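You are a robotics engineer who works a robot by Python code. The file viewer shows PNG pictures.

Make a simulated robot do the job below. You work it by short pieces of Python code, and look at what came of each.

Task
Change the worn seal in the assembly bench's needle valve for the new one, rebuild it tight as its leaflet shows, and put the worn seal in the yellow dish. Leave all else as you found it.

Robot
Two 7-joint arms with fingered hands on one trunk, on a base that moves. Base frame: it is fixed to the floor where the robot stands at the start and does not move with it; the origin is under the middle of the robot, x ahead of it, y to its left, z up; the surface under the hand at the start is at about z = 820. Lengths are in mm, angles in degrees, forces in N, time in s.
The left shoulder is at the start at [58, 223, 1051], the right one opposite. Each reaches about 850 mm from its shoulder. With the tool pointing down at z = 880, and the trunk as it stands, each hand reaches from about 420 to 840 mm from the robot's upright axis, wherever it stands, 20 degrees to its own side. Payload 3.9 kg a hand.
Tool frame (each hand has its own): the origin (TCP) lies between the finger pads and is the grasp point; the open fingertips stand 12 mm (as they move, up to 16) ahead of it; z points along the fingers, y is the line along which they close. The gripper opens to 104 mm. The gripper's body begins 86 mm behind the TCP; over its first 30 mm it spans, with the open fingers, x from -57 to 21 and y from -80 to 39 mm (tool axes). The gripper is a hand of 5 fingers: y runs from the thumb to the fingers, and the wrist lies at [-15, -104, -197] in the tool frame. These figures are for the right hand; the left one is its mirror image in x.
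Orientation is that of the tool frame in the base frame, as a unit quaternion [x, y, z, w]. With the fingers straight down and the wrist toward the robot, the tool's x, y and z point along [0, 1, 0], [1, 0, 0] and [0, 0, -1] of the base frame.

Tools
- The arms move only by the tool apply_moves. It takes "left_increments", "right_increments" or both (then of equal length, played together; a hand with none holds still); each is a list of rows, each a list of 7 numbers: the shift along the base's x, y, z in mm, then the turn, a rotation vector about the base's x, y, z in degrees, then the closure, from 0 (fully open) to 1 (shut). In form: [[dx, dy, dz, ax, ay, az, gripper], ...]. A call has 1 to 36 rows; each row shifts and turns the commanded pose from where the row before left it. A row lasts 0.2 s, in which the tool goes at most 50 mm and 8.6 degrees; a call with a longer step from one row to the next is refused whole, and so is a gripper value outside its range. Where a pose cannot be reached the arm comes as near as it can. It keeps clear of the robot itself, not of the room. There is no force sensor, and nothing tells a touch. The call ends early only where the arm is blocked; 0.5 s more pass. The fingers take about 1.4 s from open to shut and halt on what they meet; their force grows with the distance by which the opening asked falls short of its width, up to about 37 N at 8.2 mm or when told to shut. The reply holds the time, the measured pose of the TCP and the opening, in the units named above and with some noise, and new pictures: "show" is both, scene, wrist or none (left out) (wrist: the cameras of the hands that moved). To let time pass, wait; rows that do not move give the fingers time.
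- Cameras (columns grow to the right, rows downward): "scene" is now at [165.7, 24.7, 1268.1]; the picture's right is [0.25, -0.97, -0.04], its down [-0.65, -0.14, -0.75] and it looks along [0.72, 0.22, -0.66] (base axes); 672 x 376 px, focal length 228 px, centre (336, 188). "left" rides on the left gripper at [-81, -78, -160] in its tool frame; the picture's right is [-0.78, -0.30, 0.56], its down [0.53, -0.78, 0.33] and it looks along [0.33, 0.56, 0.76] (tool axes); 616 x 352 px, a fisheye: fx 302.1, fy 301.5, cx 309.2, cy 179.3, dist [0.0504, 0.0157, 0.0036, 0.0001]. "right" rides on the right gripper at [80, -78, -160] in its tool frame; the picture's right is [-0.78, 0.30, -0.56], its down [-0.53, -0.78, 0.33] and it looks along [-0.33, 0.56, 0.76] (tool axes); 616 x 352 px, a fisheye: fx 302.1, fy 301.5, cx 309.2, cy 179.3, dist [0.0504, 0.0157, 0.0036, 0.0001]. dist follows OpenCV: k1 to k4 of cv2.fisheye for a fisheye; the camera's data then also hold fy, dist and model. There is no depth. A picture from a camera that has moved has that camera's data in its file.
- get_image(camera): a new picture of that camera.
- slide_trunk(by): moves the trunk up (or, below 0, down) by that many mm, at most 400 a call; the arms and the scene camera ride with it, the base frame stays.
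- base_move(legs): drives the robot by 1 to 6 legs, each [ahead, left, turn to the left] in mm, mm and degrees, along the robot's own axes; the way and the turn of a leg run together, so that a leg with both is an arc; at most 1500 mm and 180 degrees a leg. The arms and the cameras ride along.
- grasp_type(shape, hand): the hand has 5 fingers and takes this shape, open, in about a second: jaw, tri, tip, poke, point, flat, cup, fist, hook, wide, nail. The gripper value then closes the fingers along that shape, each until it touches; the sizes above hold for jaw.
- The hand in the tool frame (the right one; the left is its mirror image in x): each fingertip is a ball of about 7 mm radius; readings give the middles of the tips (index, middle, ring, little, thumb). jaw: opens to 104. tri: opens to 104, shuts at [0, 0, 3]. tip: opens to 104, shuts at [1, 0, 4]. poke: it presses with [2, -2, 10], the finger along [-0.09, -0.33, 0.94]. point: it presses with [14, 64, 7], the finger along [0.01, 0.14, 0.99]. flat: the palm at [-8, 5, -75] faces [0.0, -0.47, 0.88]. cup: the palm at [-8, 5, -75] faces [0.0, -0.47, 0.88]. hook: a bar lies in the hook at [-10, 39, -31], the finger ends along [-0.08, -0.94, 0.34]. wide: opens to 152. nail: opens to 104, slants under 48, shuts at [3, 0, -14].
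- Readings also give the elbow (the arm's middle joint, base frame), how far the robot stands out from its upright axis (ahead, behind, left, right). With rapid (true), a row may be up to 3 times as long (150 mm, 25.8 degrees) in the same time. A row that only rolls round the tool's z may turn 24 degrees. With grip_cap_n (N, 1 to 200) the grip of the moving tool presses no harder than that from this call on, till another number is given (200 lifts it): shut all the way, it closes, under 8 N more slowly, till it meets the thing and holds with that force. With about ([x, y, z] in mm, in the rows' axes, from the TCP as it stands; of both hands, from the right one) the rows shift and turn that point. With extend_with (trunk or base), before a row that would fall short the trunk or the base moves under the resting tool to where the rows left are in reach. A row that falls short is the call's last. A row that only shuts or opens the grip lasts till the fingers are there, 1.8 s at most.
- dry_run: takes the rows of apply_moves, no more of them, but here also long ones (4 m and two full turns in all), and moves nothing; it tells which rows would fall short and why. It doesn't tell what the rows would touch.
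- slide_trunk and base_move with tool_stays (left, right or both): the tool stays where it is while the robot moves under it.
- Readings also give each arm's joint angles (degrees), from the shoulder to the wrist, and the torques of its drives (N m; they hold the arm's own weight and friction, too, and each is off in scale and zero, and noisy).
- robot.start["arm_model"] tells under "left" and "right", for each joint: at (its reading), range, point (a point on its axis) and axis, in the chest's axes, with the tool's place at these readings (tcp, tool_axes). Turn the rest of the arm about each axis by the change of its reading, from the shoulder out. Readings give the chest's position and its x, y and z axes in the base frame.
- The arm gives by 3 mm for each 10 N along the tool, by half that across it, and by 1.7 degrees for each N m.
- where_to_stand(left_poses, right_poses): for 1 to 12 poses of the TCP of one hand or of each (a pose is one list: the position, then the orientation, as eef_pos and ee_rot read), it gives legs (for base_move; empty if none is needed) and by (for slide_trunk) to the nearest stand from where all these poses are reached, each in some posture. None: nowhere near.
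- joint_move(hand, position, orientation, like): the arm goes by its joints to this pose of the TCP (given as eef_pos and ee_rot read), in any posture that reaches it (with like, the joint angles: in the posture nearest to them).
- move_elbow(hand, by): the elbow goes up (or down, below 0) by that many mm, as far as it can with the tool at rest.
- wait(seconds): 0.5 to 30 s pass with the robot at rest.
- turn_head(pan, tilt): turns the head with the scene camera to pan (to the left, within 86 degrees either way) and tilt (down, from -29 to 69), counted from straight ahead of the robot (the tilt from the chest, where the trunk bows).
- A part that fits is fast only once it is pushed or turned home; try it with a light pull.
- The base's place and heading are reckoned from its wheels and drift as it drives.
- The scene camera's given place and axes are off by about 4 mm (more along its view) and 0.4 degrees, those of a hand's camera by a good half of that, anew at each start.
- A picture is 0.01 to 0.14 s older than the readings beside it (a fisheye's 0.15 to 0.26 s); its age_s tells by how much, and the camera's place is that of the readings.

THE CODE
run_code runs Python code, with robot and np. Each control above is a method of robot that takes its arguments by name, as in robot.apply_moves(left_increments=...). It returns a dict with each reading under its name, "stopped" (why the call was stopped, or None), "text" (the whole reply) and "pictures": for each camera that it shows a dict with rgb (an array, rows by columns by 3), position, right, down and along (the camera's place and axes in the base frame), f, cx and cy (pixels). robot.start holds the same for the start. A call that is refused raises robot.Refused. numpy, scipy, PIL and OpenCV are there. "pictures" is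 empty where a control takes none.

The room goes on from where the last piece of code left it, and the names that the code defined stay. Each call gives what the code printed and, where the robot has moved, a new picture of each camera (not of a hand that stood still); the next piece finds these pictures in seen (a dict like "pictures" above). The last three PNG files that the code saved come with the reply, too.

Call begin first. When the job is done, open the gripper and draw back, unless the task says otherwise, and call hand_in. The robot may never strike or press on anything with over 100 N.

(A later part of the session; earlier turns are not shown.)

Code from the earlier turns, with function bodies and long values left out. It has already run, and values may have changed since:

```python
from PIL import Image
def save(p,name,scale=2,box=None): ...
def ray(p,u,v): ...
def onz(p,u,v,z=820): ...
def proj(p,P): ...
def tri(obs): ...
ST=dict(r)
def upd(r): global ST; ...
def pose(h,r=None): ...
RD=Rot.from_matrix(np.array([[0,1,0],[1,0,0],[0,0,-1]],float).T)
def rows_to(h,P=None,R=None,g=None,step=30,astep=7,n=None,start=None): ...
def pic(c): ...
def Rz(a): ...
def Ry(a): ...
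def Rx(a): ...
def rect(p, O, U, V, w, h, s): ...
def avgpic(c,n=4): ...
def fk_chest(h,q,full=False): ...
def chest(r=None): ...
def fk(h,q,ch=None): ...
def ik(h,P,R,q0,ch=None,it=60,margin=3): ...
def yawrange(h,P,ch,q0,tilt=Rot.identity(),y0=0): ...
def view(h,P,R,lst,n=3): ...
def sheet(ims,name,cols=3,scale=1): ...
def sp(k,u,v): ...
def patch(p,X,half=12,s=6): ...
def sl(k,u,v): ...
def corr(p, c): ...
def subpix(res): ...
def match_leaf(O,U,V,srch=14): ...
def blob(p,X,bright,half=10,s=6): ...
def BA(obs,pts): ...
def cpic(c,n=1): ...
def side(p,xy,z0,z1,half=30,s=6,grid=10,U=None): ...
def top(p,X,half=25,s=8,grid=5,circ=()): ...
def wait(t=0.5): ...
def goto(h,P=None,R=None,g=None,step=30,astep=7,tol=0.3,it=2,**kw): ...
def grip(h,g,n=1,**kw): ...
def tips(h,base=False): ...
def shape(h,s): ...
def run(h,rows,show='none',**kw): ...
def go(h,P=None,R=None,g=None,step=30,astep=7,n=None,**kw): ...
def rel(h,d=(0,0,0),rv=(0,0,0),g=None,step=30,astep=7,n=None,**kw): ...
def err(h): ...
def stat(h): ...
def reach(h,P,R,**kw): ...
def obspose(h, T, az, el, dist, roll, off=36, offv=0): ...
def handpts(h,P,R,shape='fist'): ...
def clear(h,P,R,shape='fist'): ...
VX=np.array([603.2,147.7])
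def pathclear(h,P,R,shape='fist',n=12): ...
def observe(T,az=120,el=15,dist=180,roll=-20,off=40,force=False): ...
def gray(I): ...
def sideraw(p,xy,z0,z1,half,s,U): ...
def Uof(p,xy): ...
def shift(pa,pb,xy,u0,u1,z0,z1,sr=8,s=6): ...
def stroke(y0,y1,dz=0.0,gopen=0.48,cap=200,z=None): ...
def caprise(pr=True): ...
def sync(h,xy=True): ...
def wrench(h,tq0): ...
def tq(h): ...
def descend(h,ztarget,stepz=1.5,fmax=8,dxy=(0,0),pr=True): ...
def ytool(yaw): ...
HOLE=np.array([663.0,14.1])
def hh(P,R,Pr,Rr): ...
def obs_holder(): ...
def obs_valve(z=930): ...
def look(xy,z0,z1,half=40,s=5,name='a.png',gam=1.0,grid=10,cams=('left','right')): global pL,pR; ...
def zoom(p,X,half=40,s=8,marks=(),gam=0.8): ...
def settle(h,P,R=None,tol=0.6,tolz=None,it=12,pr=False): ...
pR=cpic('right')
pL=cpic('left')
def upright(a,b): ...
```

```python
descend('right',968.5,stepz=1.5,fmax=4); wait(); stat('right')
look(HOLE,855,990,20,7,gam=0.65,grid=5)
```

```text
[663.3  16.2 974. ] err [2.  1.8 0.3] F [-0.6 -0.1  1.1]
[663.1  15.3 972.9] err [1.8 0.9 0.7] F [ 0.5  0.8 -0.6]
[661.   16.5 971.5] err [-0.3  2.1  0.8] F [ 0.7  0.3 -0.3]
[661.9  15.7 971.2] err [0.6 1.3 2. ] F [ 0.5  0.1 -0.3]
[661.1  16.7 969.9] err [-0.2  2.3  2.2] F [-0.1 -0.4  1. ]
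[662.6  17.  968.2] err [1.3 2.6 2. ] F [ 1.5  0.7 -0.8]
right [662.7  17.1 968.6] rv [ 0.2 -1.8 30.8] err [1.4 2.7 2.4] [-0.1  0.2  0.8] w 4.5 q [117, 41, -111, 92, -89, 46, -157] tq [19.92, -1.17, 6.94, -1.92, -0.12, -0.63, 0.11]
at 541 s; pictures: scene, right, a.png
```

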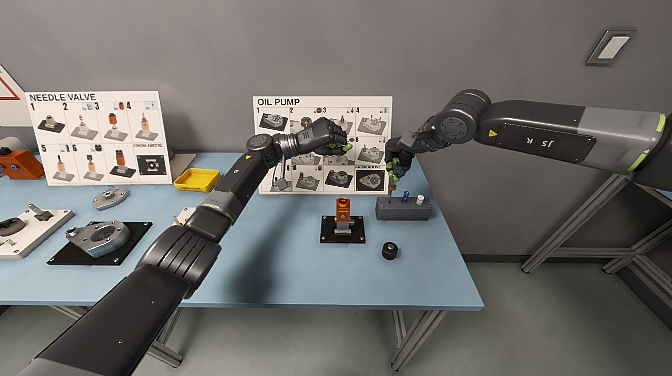

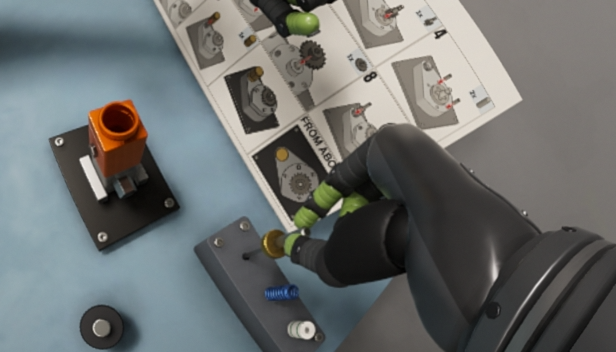

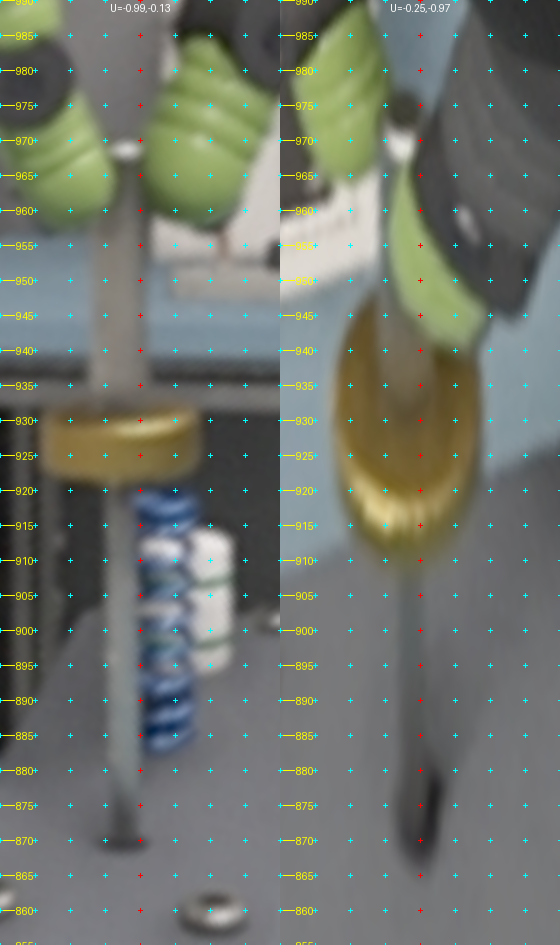

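```python
rel('right',(-0.3,-1.2,-1),n=1)
descend('right',945,stepz=3,fmax=3.5); wait(); stat('right')
look(HOLE,855,970,20,7,gam=0.65,grid=5)
```

```text
[662.2  14.4 964.3] err [1.2 1.2 2.1] F [-0.   0.1 -0. ]
[662.3  14.5 961.5] err [1.3 1.3 2.3] F [-0.5 -0.7  0.9]
[659.9  14.9 959. ] err [-1.1  1.7  2.8] F [-0.6 -0.1  1.1]
[660.2  14.2 954.5] err [-0.8  1.   1.3] F [-0.9 -0.4  1.2]
[661.1  15.  951.2] err [0.1 1.8 1. ] F [ 0.5 -0.  -0.2]
[659.5  15.3 947.7] err [-1.5  2.1  0.5] F [-0.9 -0.7  1.5]
[662.2  13.8 945. ] err [1.2 0.6 0.8] F [-0.1  0.2 -0.1]
[660.6  14.9 941.8] err [-0.4  1.7  0.6] F [-0.5 -0.8  1.4]
right [660.2  15.4 941.6] rv [ 0.2 -1.8 30.9] err [-0.8  2.2  0.4] [-0.1  0.2  0.9] w 4.5 q [115, 41, -114, 92, -92, 43, -155] tq [19.85, -0.77, 6.83, -1.8, -0.14, -0.53, 0.17]
at 547 s; pictures: scene, right, a.png
```

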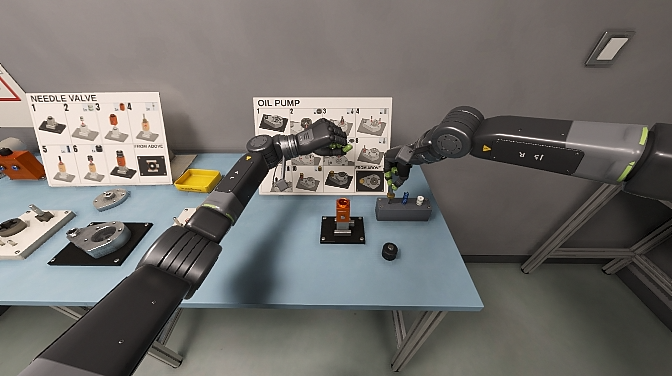

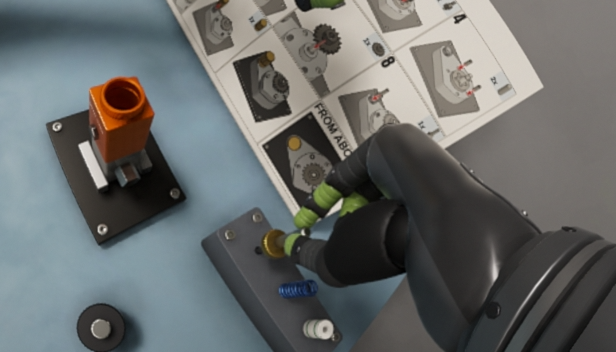

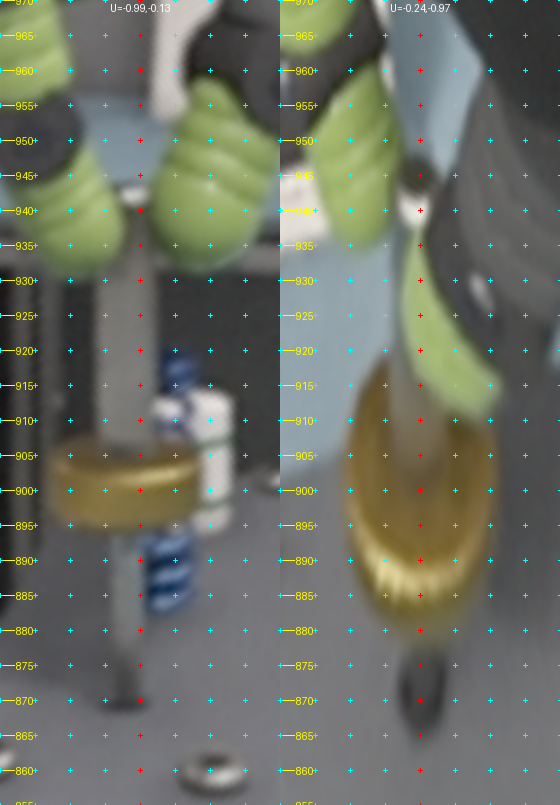

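```python
descend('right',924,stepz=1.5,fmax=3.0); wait(); stat('right')
look(HOLE,855,970,20,7,gam=0.65,grid=5)
```

```text
[660.3  15.1 940. ] err [-0.7  1.9  0.3] F [-0.8 -0.   0.1]
[661.   14.7 938.8] err [-0.   1.5  0.6] F [-1.5 -0.9  1.4]
[661.3  15.7 937. ] err [0.3 2.5 0.3] F [-1.1 -0.9  1.4]
[661.3  16.  936.5] err [0.3 2.8 1.3] F [-0.5 -0.8  1.1]
[662.3  13.5 935.3] err [1.3 0.3 1.6] F [-0.8 -0.4  1.2]
[660.4  14.9 934.5] err [-0.6  1.7  2.3] F [-0.7 -1.1  1.3]
[662.2  13.5 933.4] err [1.2 0.3 2.7] F [-0.2 -0.3  0.9]
[662.1  13.5 931.1] err [1.1 0.3 1.9] F [-0.4 -1.2  0.8]
[660.8  15.  929.7] err [-0.2  1.8  2. ] F [-0.9 -1.4  1.7]
[660.5  13.4 927.3] err [-0.5  0.2  1.1] F [ 0.1 -0.7  0.5]
[660.6  13.7 926.8] err [-0.4  0.5  2.1] F [-1.3 -1.7  3.8]
contact
right [659.4  14.4 927.3] rv [ 0.2 -1.8 30.8] err [-1.6  1.2  2.6] [-0.1  0.2  0.8] w 4.5 q [114, 42, -114, 93, -94, 42, -154] tq [18.05, -1.3, 5.95, -0.94, -0.07, -0.39, 0.05]
at 553 s; pictures: scene, right, a.png
```

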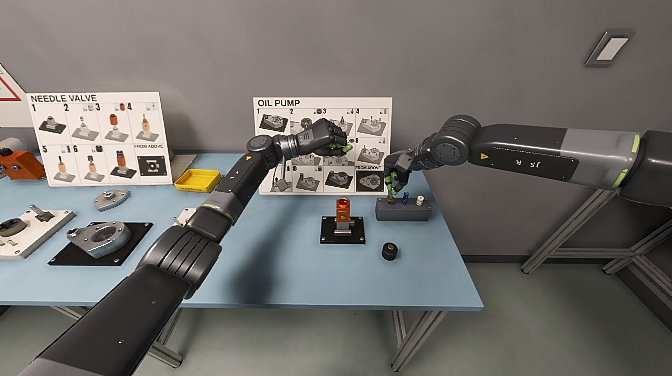

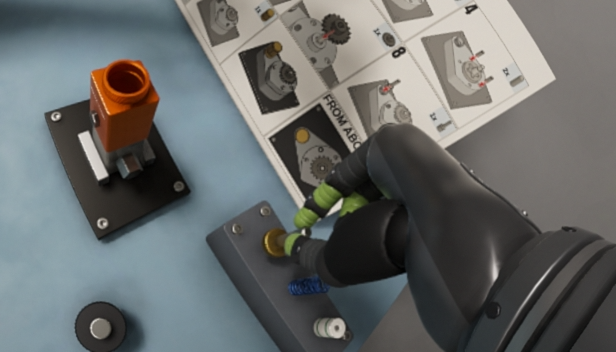

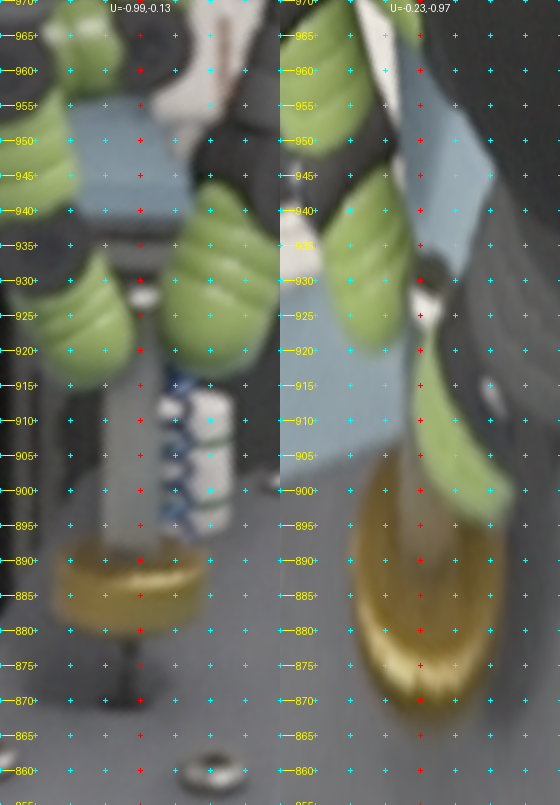

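```python
NDLPOSE=pose('right')
rel('right',(0,0,1),n=1); grip('right',0.8); wait(); rel('right',(0,0,25),step=5); wait()
look(HOLE,855,970,20,7,gam=0.65,grid=5,name='b.png')
go('right',np.r_[HOLE,1000],step=20)
obs_valve(905)
go('right',[590,60,1010],Rz(0)*RD,step=20); shape('right','tri'); grip('right',0.38)
go('right',np.r_[602.8,147.2,1000],RD,step=20); go('right',np.r_[602.8,147.2,950],step=12); wait(); sync('right')
settle('right',[602.8,147.2,916],tol=0.8,tolz=1.5,it=5); stat('right')
look(VX,850,970,45,6)
```

```text
obs [698. 237. 914.] {'table': 46, 'leaf': 38, 'axis': 72} True
settle left [ 0.4 -1.   0.5]
right [602.4 148.2 915.5] rv [0.  0.2 0.8] err [ 1.4  2.3 -1.9] [0.  0.2 0.8] w 63.9 q [120, 17, -119, 100, -110, 62, -88] tq [19.16, 1.21, 5.69, -2.21, -0.53, 0.01, 0.12]
at 576 s; pictures: scene, right, left, b.png, a.png
```

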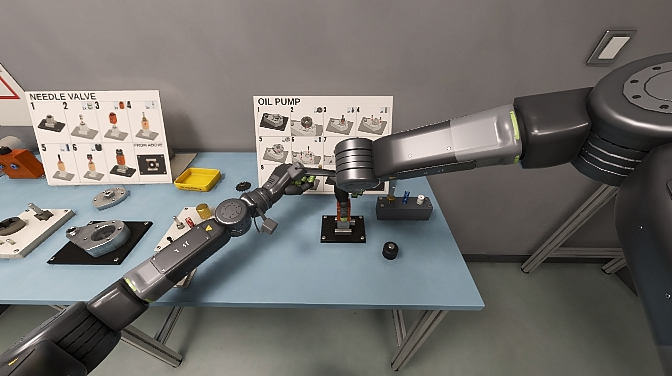

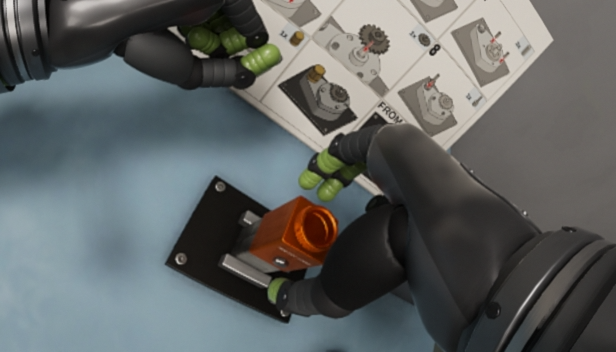

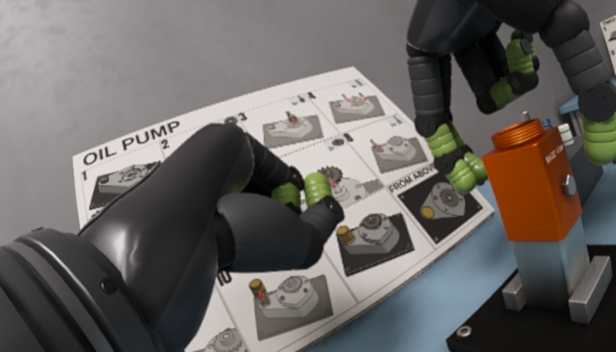

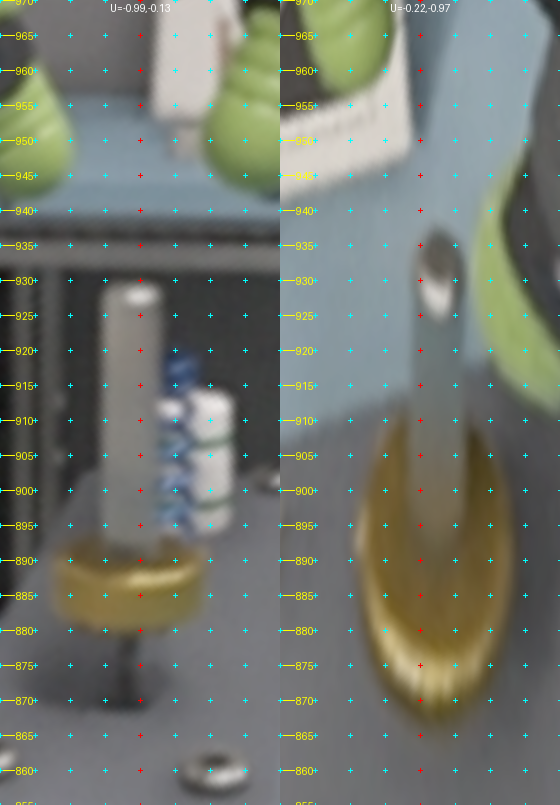

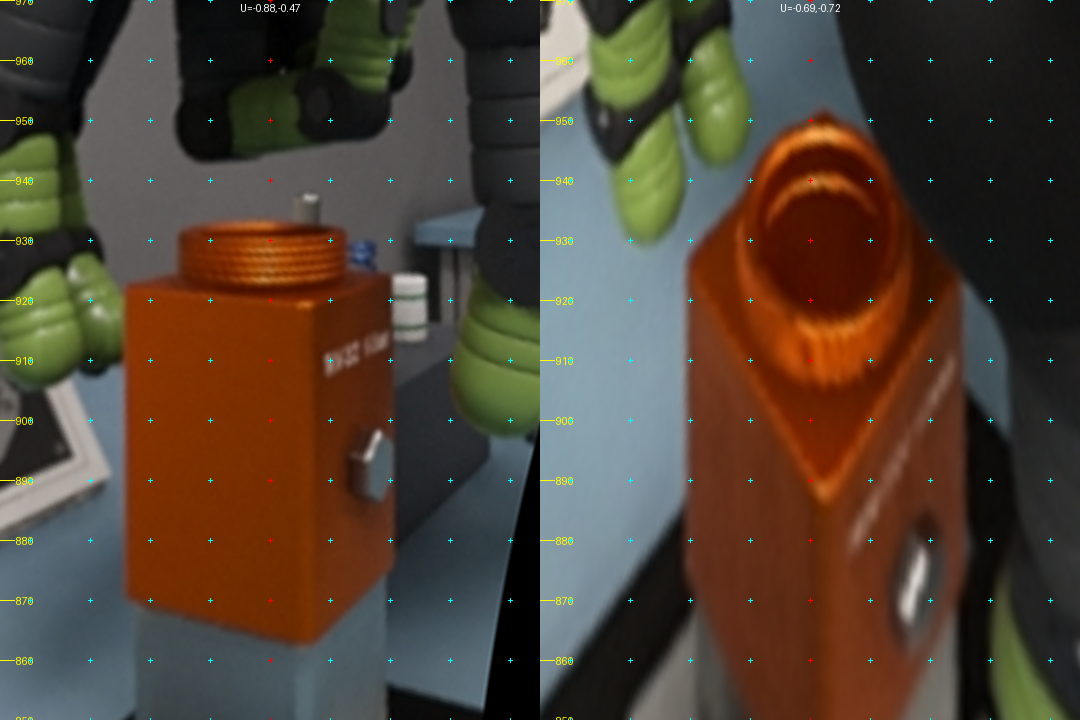

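```python
REFB=pL
grip('right',0.6); grip('right',1.0,grip_cap_n=200); wait(); stat('right'); print(tips('right')[[0,1,4]].tolist())
t0=tq('right')
for i in range(9):
    r=rel('right',rv=(0,0,5),n=2); print(pose('right')[0],err('right')[1],ST['right_grip_width'],wrench('right',t0).round(2),tips('right')[[0,1,4],:2].tolist())
    if r['stopped']: break
wait(); stat('right')
look(VX,850,970,45,6)
```

```text
right [602.4 147.6 916.5] rv [0.  0.2 0.8] err [ 1.4  1.7 -0.9] [0.  0.2 0.8] w 22.5 q [120, 17, -119, 100, -110, 62, -88] tq [18.73, 1.15, 5.97, -0.96, 0.0, -0.04, 0.1]
[[10.8, 21.0, 4.8], [-15.1, 20.8, 3.6], [1.3, -21.8, 2.6]]
[603.6 143.8 915.6] [-0.17  0.15 -0.38] 21.2 [-1.37 -5.1   0.81  0.15  0.02 -0.23] [[13.4, 21.1], [-5.0, 20.7], [4.9, -20.6]]
[603.6 143.6 915.6] [-0.34  0.13 -0.02] 22.4 [-0.56 -5.15  1.1   0.13  0.02 -0.25] [[9.6, 20.2], [-5.8, 19.7], [4.9, -20.6]]
[603.1 146.3 915.9] [-0.18  0.14 -0.05] 22.0 [-2.08 -3.03  0.4   0.07  0.03 -0.15] [[12.0, 20.1], [-4.9, 21.1], [-1.4, -21.3]]
[603.1 147.4 914.9] [0.07 0.09 0.78] 21.6 [-1.88 -0.92  2.95 -0.04 -0.03  0.04] [[8.3, 20.1], [-11.9, 21.2], [-1.4, -21.3]]
[603.7 146.5 916.2] [-0.16 -0.04  0.58] 22.1 [-0.93 -1.86  1.86 -0.02 -0.02  0.  ] [[9.1, 21.1], [-11.7, 20.1], [0.7, -20.6]]
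[603.3 147.  916.2] [-0.26  0.02  0.41] 22.3 [-1.74 -1.97  2.12  0.01 -0.01 -0.06] [[7.1, 21.2], [-13.4, 19.7], [1.1, -21.5]]
[603.  148.3 916. ] [-0.15 -0.05  0.64] 21.6 [-3.78 -1.05  0.84  0.03  0.04 -0.07] [[8.9, 18.4], [-5.7, 22.0], [-6.4, -22.0]]
[603.4 147.9 916. ] [0.05 0.1  0.71] 21.5 [-0.48 -0.05 -0.55 -0.02 -0.01 -0.02] [[11.1, 17.9], [-5.7, 22.0], [-4.8, -21.7]]
[604.4 144.9 915.8] [-0.19 -0.17  0.44] 22.6 [ 2.39 -3.32 -0.09 -0.02 -0.04  0.03] [[5.6, 20.9], [-8.5, 19.2], [4.6, -21.9]]
right [603.9 145.2 915.8] rv [-0.2  0.  45.4] err [ 2.9 -0.7 -1.6] [-0.1 -0.1  0.4] w 23.0 q [115, 27, -116, 96, -92, 38, -151] tq [18.55, -0.63, 6.25, -0.07, 0.43, -0.52, 0.31]
at 589 s; pictures: scene, right, a.png
```

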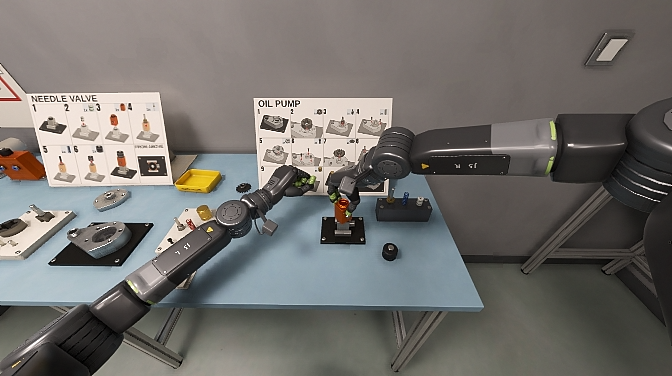

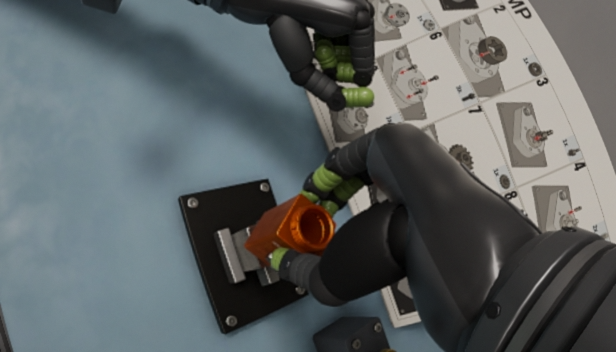

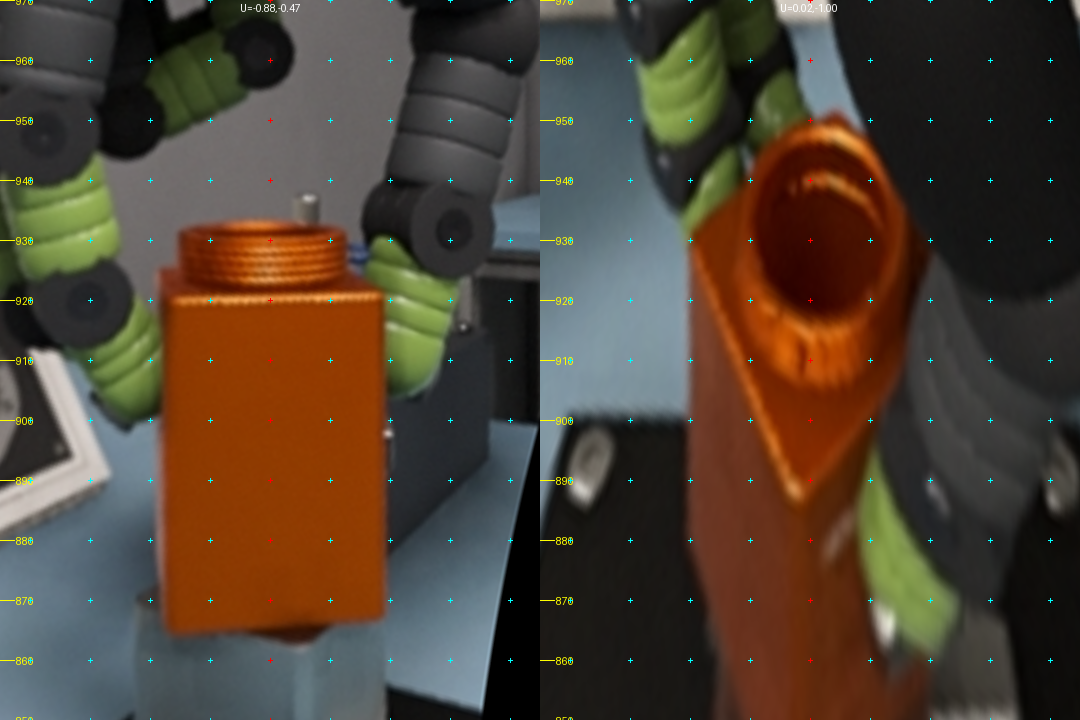

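```python
def bodyrise():
    p=cpic('left')
    a=shift(REFB,p,VX,-12,3,927,937); b=shift(REFB,p,VX,-28,26,828,853)
    d=None if a is None or b is None else a[1]-b[1]
    print('rise',None if d is None else round(d,2),'neck',a,'base',b); return d,p
def restroke(y0,y1,z,dz=0.4,gopen=0.36,cap=20,xy=(602.9,147.0)):
    grip('right',gopen); wait(); sync('right')
    go('right',np.r_[xy,z],Rz(y0)*RD,astep=8); wait(); sync('right')
    settle('right',np.r_[xy,z],tol=1.2,tolz=1.5,it=3)
    grip('right',1.0,grip_cap_n=cap); wait()
    r=rel('right',(0,0,dz),rv=(0,0,y1-y0),astep=5); wait(); stat('right'); return r
BT=33
y0=-57
for k in range(5):
    restroke(y0,y0+90,916.5+BT/360*1.5); BT+=90
    d0,p=bodyrise()
    rel('right',(0,0,3.5),n=2); wait(); stat('right'); d1,p=bodyrise()
    if d1 is None or d1-d0>1.0: print('FREE?'); break
    rel('right',(0,0,-3.5),n=2); wait()
print(BT)
Image.fromarray(side(p,VX,830,970,45,6)).save('a.png')
```

```text
right [604.2 146.  916.8] rv [-0.1 -0.2 33.7] err [ 1.7 -1.  -0. ] [-0.  -0.3  0.7] w 26.4 q [116, 26, -115, 100, -104, 44, -129] tq [17.2, -0.97, 5.82, -0.21, 0.3, -0.62, 0.2]
rise 0.5 neck [0.62 0.46 0.99] base [-0.11 -0.05  0.99]
right [604.  145.8 917.3] rv [-0.1 -0.1 33.8] err [ 1.5 -1.2 -3. ] [-0.1 -0.1  0.8] w 25.7 q [116, 26, -115, 100, -103, 44, -129] tq [19.69, 0.82, 7.27, 0.07, 0.33, -0.5, 0.18]
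rise 0.54 neck [0.89 0.67 0.98] base [0.04 0.12 0.99]
right [603.5 146.2 917.2] rv [ 0.  -0.3 33.8] err [1.1 0.2 1.2] [ 0.1 -0.3  0.8] w 25.8 q [117, 26, -116, 100, -104, 43, -129] tq [18.51, 1.61, 5.58, -0.6, 0.14, -0.02, 0.0]
rise 0.88 neck [1.1  1.02 0.98] base [-0.03  0.14  0.99]
right [603.3 145.9 917.7] rv [-0.2 -0.2 33.8] err [ 0.9 -0.1 -1.8] [-0.1 -0.2  0.8] w 25.7 q [117, 26, -116, 100, -103, 44, -129] tq [21.52, 2.51, 6.98, -0.9, 0.08, -0.04, 0.01]
rise 0.92 neck [1.03 1.01 0.98] base [0.05 0.09 0.99]
settle left [-0.2  -1.1  -1.51]
right [603.6 146.2 918.7] rv [ 0.2  0.  33.8] err [ 1.1 -0.1  0.8] [0.2 0.  0.8] w 27.1 q [116, 26, -115, 99, -103, 44, -130] tq [18.28, 0.84, 4.86, -2.12, -0.29, -0.07, 0.07]
rise 1.29 neck [1.03 1.35 0.98] base [-0.    0.06  0.99]
right [605.1 146.5 919.5] rv [ 0.1  0.2 33.4] err [ 2.6  0.2 -1.9] [0.  0.3 0.4] w 27.0 q [116, 26, -115, 99, -103, 44, -130] tq [21.82, -0.12, 8.07, -1.96, -0.55, -0.78, 0.23]
rise 1.24 neck [0.5  1.37 0.98] base [-0.13  0.13  0.99]
settle left [ 0.6  -0.6   0.76]
right [604.1 147.2 917.7] rv [ 0.  -0.2 33.9] err [ 1.1  0.4 -0.6] [ 0.  -0.2  0.9] w 28.0 q [116, 26, -115, 100, -104, 44, -129] tq [20.31, 0.61, 7.06, -1.25, 0.11, -0.45, 0.05]
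rise 1.58 neck [0.88 1.74 0.98] base [-0.05  0.16  0.99]
right [603.9 147.1 918.2] rv [-0.1  0.1 33.8] err [ 0.9  0.3 -3.6] [-0.1  0.1  0.8] w 27.7 q [116, 26, -115, 100, -104, 44, -129] tq [23.27, 1.45, 8.91, -0.86, -0.09, -0.58, 0.23]
rise 1.57 neck [0.28 2.17 0.98] base [-0.67  0.6   0.99]
right [605.3 146.4 918.1] rv [ 0.2  0.1 33.6] err [ 2.8 -0.6 -0.6] [0.2 0.1 0.6] w 24.4 q [116, 26, -115, 100, -103, 44, -130] tq [20.34, 1.34, 6.85, -1.87, -0.42, -0.27, 0.08]
rise 1.94 neck [0.44 2.44 0.97] base [-0.68  0.5   0.99]
right [605.4 146.5 918.6] rv [ 0.2  0.1 33.5] err [ 2.9 -0.5 -3.6] [0.2 0.1 0.5] w 24.3 q [116, 26, -115, 100, -102, 44, -130] tq [23.44, 1.08, 8.84, -2.39, -0.68, -0.88, 0.13]
rise 1.96 neck [0.16 2.47 0.97] base [-0.82  0.51  0.99]
483
at 675 s; pictures: scene, right, a.png
```

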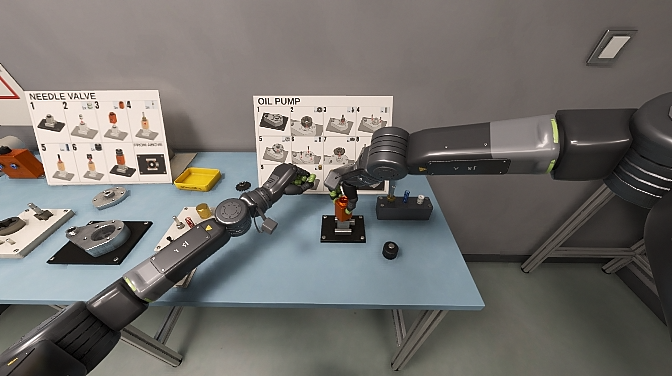

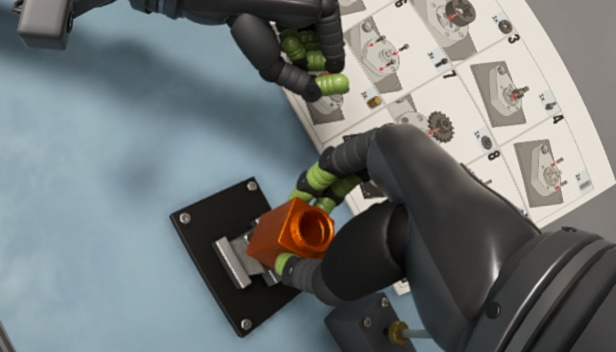

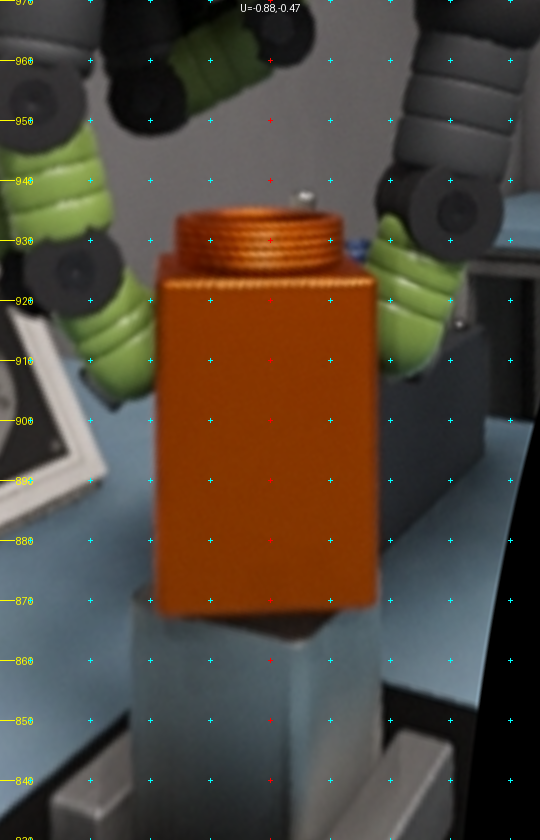

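```python
for k in range(8):
    restroke(y0,y0+90,916.5+BT/360*1.5); BT+=90
    d0,p=bodyrise()
    rel('right',(0,0,3.5),n=2); wait(); print(pose('right')[0]); d1,p=bodyrise()
    if d1 is None or d1-d0>1.0: print('FREE?'); break
    rel('right',(0,0,-3.5),n=2); wait()
print(BT)
Image.fromarray(side(p,VX,830,970,45,6)).save('a.png')
```

```text
settle left [-1.3   0.1   0.91]
right [603.  147.9 917.8] rv [ 0.   0.  34.2] err [-0.4 -0.7 -1.4] [-0.  -0.   1.2] w 26.2 q [117, 26, -116, 100, -102, 43, -130] tq [19.98, 2.64, 5.56, -2.38, -0.44, 0.0, 0.02]
rise 2.43 neck [0.16 2.9  0.96] base [-0.88  0.47  0.99]
[603.1 148.  918.2]
rise 2.42 neck [0.16 2.98 0.96] base [-0.91  0.56  0.99]
right [603.6 145.8 918.9] rv [ 0.   0.3 33.8] err [-0.4 -1.  -0.3] [-0.1  0.3  0.8] w 27.5 q [115, 26, -115, 99, -103, 44, -130] tq [20.04, 0.98, 6.68, -2.95, -0.67, -0.6, 0.06]
rise 2.81 neck [-0.04  3.28  0.97] base [-0.83  0.47  0.99]
[603.  146.8 919.5]
rise 2.8 neck [-0.01  3.42  0.96] base [-0.84  0.63  0.99]
right [604.2 148.9 919.5] rv [-0.2  0.2 33.6] err [2.1 1.2 0. ] [-0.2  0.1  0.6] w 26.0 q [117, 26, -116, 99, -102, 44, -130] tq [19.64, 1.83, 5.78, -2.38, -0.64, -0.18, 0.0]
rise 3.25 neck [0.35 3.68 0.96] base [-0.84  0.43  0.99]
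[603.9 148.7 919.6]
rise 3.23 neck [0.31 3.75 0.96] base [-0.85  0.53  0.99]
right [602.6 145.  920.6] rv [-0.1  0.1 33.7] err [ 0.5 -1.9 -0.2] [-0.1  0.1  0.7] w 28.5 q [117, 26, -116, 100, -102, 44, -130] tq [20.13, 0.16, 7.31, -1.76, -0.36, -0.59, 0.23]
rise 3.59 neck [0.22 3.94 0.96] base [-0.89  0.35  0.99]
[602.7 144.9 921.2]
rise 3.7 neck [-0.08  4.03  0.96] base [-1.11  0.33  0.99]
right [603.8 146.5 918.5] rv [ 0.   0.2 33.8] err [ 1.3 -0.9 -0.6] [-0.   0.2  0.8] w 26.9 q [117, 26, -116, 100, -102, 43, -130] tq [18.99, 0.28, 6.18, -0.94, 0.12, -0.52, 0.19]
rise 3.96 neck [0.29 4.45 0.95] base [-0.89  0.49  0.99]
[604.6 146.5 919.8]
rise 3.97 neck [0.18 4.54 0.95] base [-0.92  0.57  0.99]
right [603.2 147.  922.3] rv [ 0.  -0.3 34.1] err [0.1 1.  0.5] [ 0.1 -0.3  1.1] w 26.2 q [118, 26, -117, 100, -102, 43, -130] tq [18.75, 2.11, 5.3, -1.01, 0.14, 0.05, -0.01]
rise 4.48 neck [0.36 4.85 0.94] base [-0.8   0.37  0.99]
[603.1 147.  922.7]
rise 4.46 neck [0.25 4.81 0.94] base [-0.98  0.35  0.99]
settle left [0.1  0.7  0.36]
right [602.8 146.1 920.3] rv [-0.2  0.  34.1] err [ 1.  -1.8 -0.2] [-0.2 -0.   1.1] w 25.7 q [117, 26, -116, 100, -102, 44, -130] tq [17.79, 2.18, 4.64, -1.55, -0.28, 0.14, -0.04]
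rise 4.8 neck [0.67 5.23 0.91] base [-0.83  0.43  0.99]
[603.7 145.9 922.3]
rise 5.13 neck [0.93 5.43 0.9 ] base [-0.94  0.3   0.99]
settle left [-1.5  -0.7  -0.76]
right [604.3 146.3 921.5] rv [ 0.   0.  34.1] err [ 1.7 -0.5 -0.8] [ 0.  -0.   1.1] w 26.5 q [118, 26, -116, 100, -102, 43, -130] tq [19.18, 1.25, 5.28, -1.82, -0.26, -0.09, 0.06]
rise 4.31 neck [1.72 4.91 0.91] base [-0.68  0.59  0.99]
[602.  146.2 924.8]
rise 7.23 neck [2.58 7.73 0.9 ] base [-0.88  0.49  0.99]
FREE?
1203
at 812 s; pictures: scene, right, a.png
```

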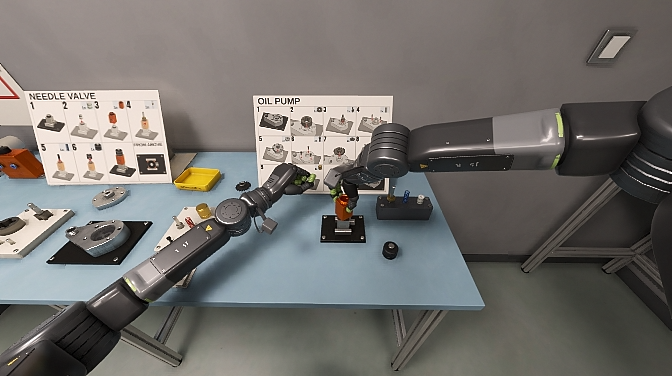

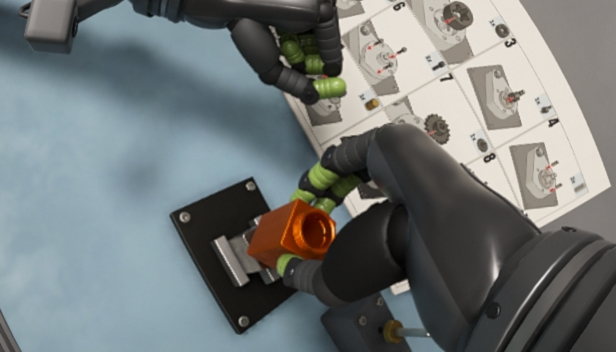

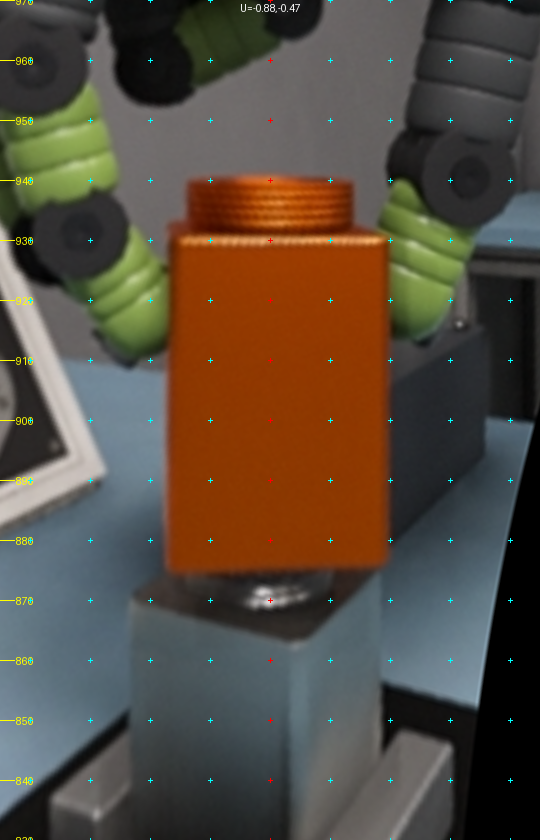

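```python
ims=[]
rel('right',(1.5,0.8,4),step=2); wait(); p=cpic('left'); ims.append(side(p,VX,850,980,35,6))
for dz in (10,14):
    rel('right',(0,0,dz),step=2.5); wait(); stat('right')
    p=cpic('left'); ims.append(side(p,VX,850,980,35,6))
sheet(ims,'a.png',cols=3)
```

```text
right [604.5 146.4 939.8] rv [ 0.   0.  34.1] err [ 0.4 -1.2 -0. ] [ 0.  -0.   1.1] w 26.8 q [119, 26, -115, 99, -99, 44, -132] tq [19.73, 0.65, 6.85, -1.89, -0.38, -0.49, 0.16]
right [606.  147.9 952.7] rv [ 0.   0.  34.1] err [ 1.9  0.3 -1.1] [ 0.  -0.   1.1] w 26.8 q [120, 26, -114, 98, -96, 46, -134] tq [20.25, 0.72, 6.77, -1.97, -0.32, -0.55, 0.17]
at 817 s; pictures: scene, right, a.png
```

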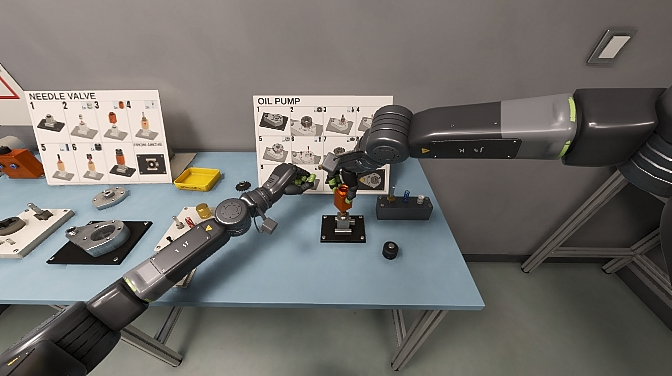

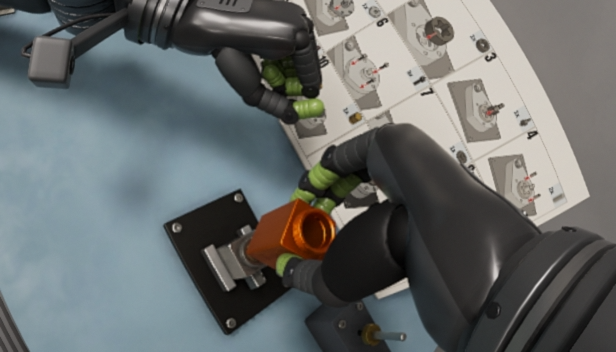

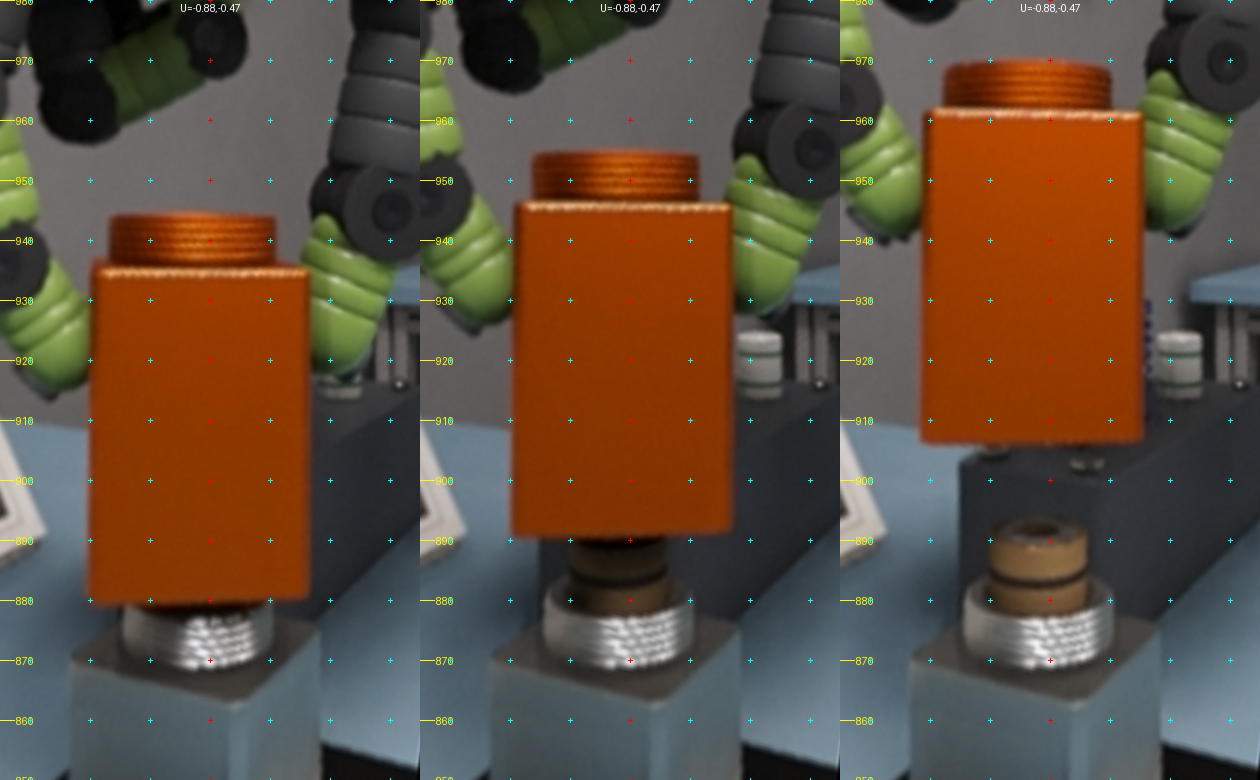

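```python
BODYXY=np.array([540.,-50.])
rel('right',(0,0,25),step=10)
for yw in (-57,33): print(reach('right',np.r_[BODYXY,862],Rz(yw)*RD))
q,ok=ik('right',np.r_[BODYXY,862],Rz(33)*RD,ST['right_joint angles']);print(q,ok)
go('right',np.r_[BODYXY,990],Rz(0)*RD,step=15); go('right',np.r_[BODYXY,960],Rz(-57)*RD,step=15); go('right',np.r_[BODYXY,875],step=15); wait(); stat('right')
```

```text
(True, 'every row is in reach\nright fingertips at the last pose, as now bent (base frame): [[559.0, -62.0, 857.0], [545.0, -72.0, 857.0], [518.0, -61.0, 926.0], [507.0, -67.0, 932.0], [529.0, -31.0, 858.0]]')
(True, 'every row is in reach\nright fingertips at the last pose, as now bent (base frame): [[552.0, -31.0, 857.0], [561.0, -46.0, 857.0], [551.0, -73.0, 926.0], [557.0, -84.0, 932.0], [521.0, -62.0, 858.0]]')
[ 119.13   60.84 -127.76  117.84 -109.09   36.65 -145.55] True
right [541.  -49.9 874.3] rv [ -0.2   0.  -56. ] err [ 1.   0.1 -0.7] [-0.1  0.1  1. ] w 27.4 q [120, 33, -126, 115, -107, 88, -43] tq [17.65, -0.3, 4.83, -0.99, -0.51, 0.52, 0.12]
at 827 s; pictures: scene, right
```

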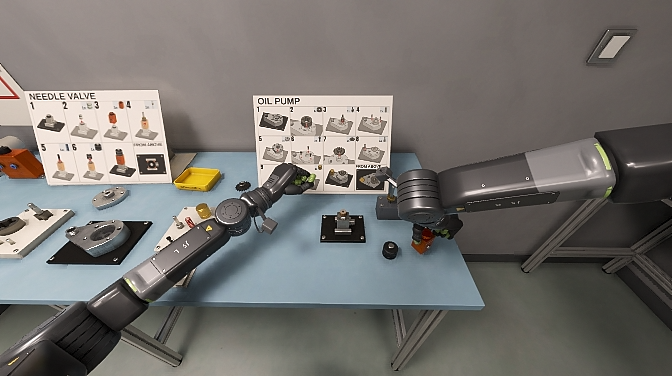

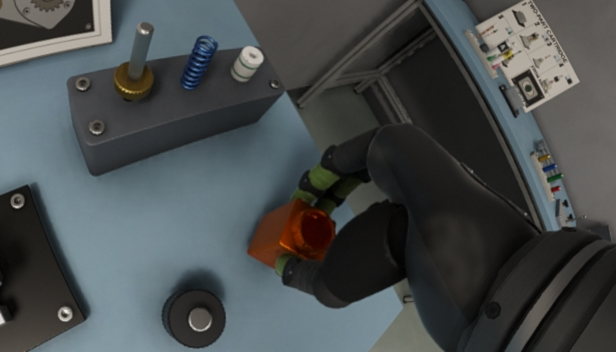

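```python
sync('right')
descend('right',857,stepz=1.5,fmax=5)
rel('right',(0,0,1.5),n=1); wait(); BODYPOSE=pose('right'); print(BODYPOSE[0])
grip('right',0.45); wait(); rel('right',(0,0,60),step=10); wait(); pBody=cpic('right')
Image.fromarray(top(pBody,np.r_[BODYPOSE[0][:2],872],35,8)).save('b.png')
```

```text
[541.5 -50.  873. ] err [ 0.5 -0.1  0.2] F [-0.5  0.   0. ]
[541.6 -49.  871.1] err [ 0.6  0.9 -0.2] F [-0.2 -0.4 -0.3]
[540.3 -50.2 869.7] err [-0.7 -0.3 -0.1] F [-0.2 -0.5  0.2]
[540.  -50.7 868.1] err [-1.  -0.8 -0.2] F [-0.8 -0.1  0.5]
[539.6 -48.  868.2] err [-1.4  1.9  1.4] F [-0.3 -0.1 -0.7]
[539.6 -48.8 866.5] err [-1.4  1.1  1.2] F [-0.7  0.1  0.5]
[538.9 -48.6 864.4] err [-2.1  1.3  0.6] F [-0.5 -0.2 -0. ]
[539.5 -49.1 863.1] err [-1.5  0.8  0.8] F [-0.4 -0.  -0. ]
[538.6 -49.6 862.1] err [-2.4  0.3  1.3] F [-0.1  0.6  0.2]
[540.3 -50.3 862.5] err [-0.7 -0.4  3.2] F [-1.1  1.1  3.2]
[540.6 -50.3 862. ] err [-0.4 -0.4  4.2] F [-2.4  0.1  8.3]
contact
[540.4 -50.6 862. ]
at 838 s; pictures: scene, right, b.png
```

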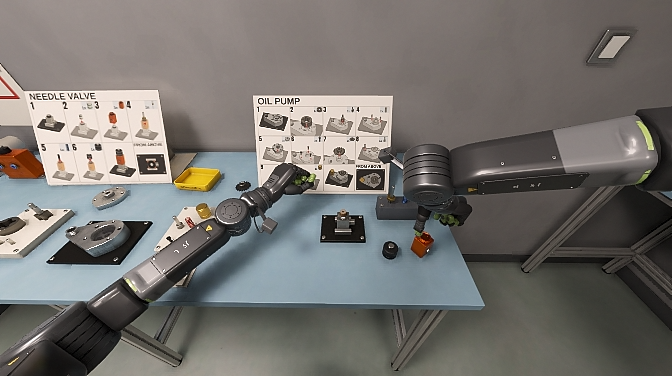

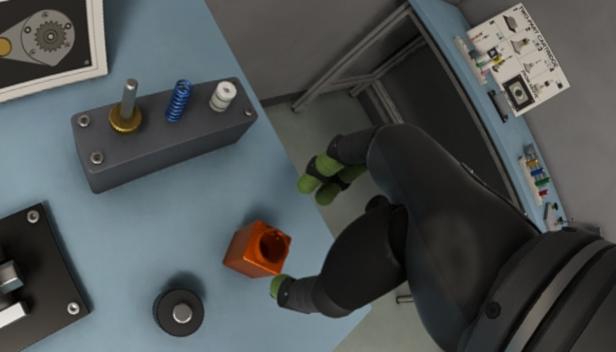

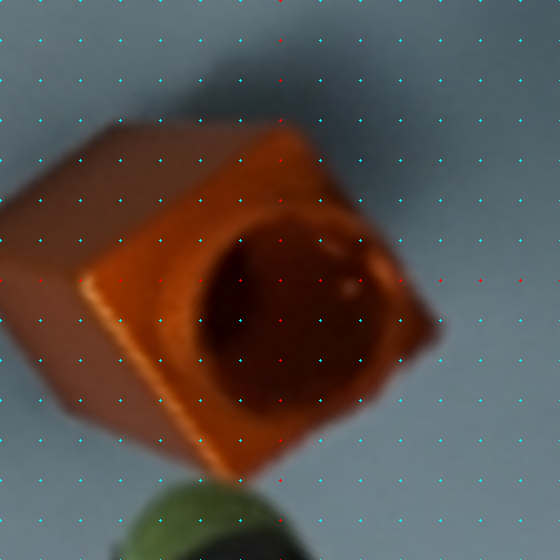

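```python
go('right',np.r_[560,0,990],Rz(-20)*RD,step=20); grip('right',0.68)
go('right',[602.5,146.8,980],Rz(30)*RD,step=20); go('right',[602.5,146.8,910],step=12); wait(); sync('right')
settle('right',[602.5,146.8,895],tol=0.7,tolz=1.2,it=6); stat('right')
look(VX,860,930,35,8,grid=5)
P=pose('right')[0]; sheet([zoom(pR,P,45,8)],'b.png',cols=1)
```

```text
right [602.2 147.  895. ] rv [ 0.3  0.2 31.1] err [-1.  -0.8  0.2] [0.3 0.2 1.1] w 32.8 q [113, 26, -114, 100, -109, 45, -124] tq [19.25, 1.2, 6.33, -1.55, -0.36, -0.33, 0.11]
at 850 s; pictures: scene, right, a.png, b.png
```

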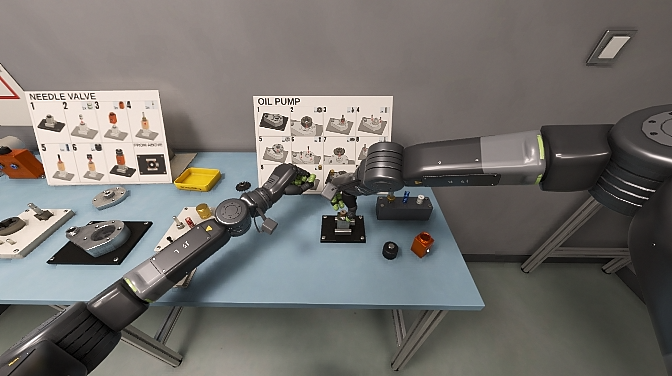

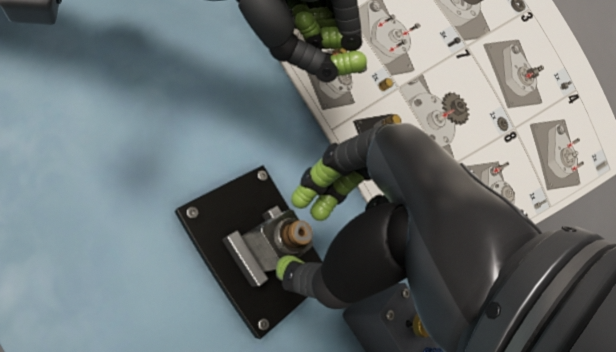

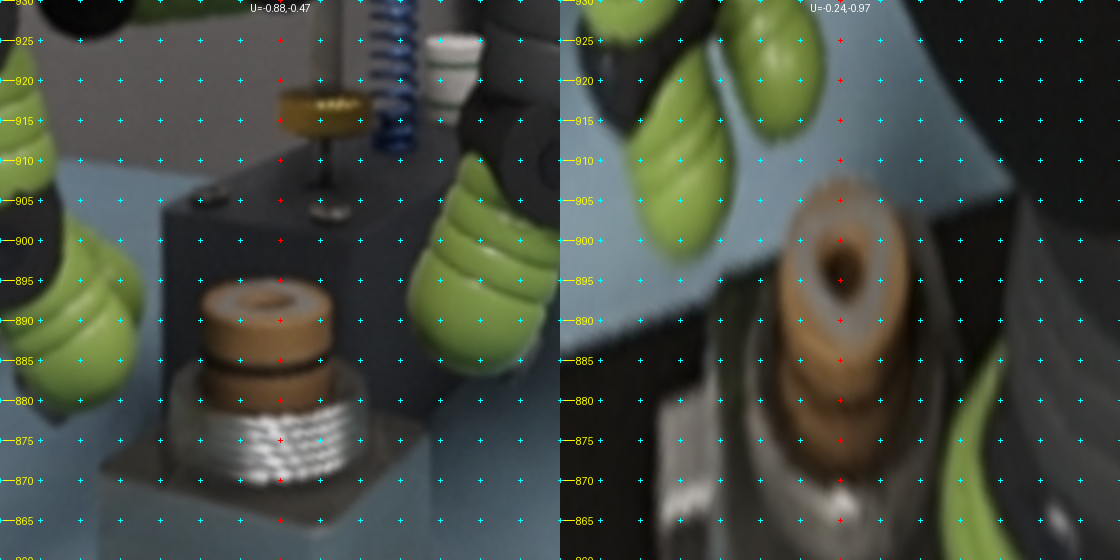

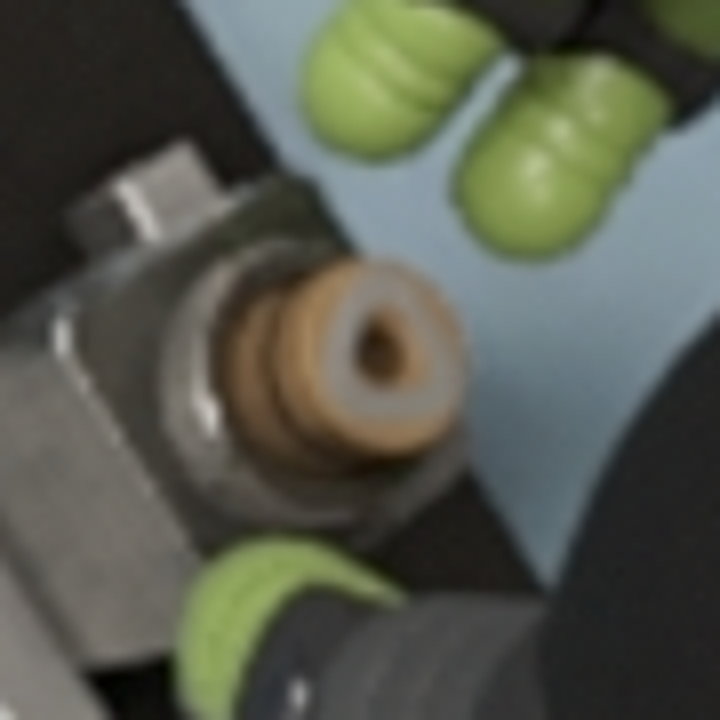

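```python
grip('right',0.74)
settle('right',[602.4,147.0,891.8],tol=0.8,tolz=0.8,it=8); stat('right')
grip('right',1.0,grip_cap_n=12); wait(); stat('right'); print(tips('right')[[0,1,4]].tolist())
look(VX,860,930,35,8,grid=5)
t0=tq('right')
for i in range(4):
    rel('right',(0,0,2),n=1); print(pose('right')[0],ST['right_grip_width'],wrench('right',t0)[:3].round(1))
wait()
look(VX,860,930,35,8,grid=5,name='b.png')
```

```text
right [602.2 146.7 891.8] rv [ 0.3  0.2 31.1] err [-1.1 -1.7 -0.8] [0.3 0.2 1.1] w 26.1 q [112, 26, -114, 100, -109, 45, -124] tq [19.41, 0.78, 6.29, -1.44, -0.32, -0.33, 0.15]
right [604.3 147.9 892.9] rv [ 0.4 -0.1 31.2] err [ 1.  -0.5  0.3] [0.4 0.  1.2] w 6.8 q [112, 26, -114, 100, -109, 45, -124] tq [16.85, 1.01, 4.84, -1.24, -0.07, 0.02, -0.02]
[[9.5, 8.9, 3.8], [-9.1, 11.9, 5.2], [-0.6, -12.6, 3.3]]
[604.3 147.1 893.9] 5.7 [ 2.6  0.8 -3.6]
[604.4 146.7 894.2] 5.6 [ 4.6  3.  -9. ]
[603.1 145.8 894.7] 6.4 [  5.1   3.5 -10.1]
[602.9 145.7 900.3] 6.2 [ 3.  -0.5 -6.1]
at 859 s; pictures: scene, right, a.png, b.png
```

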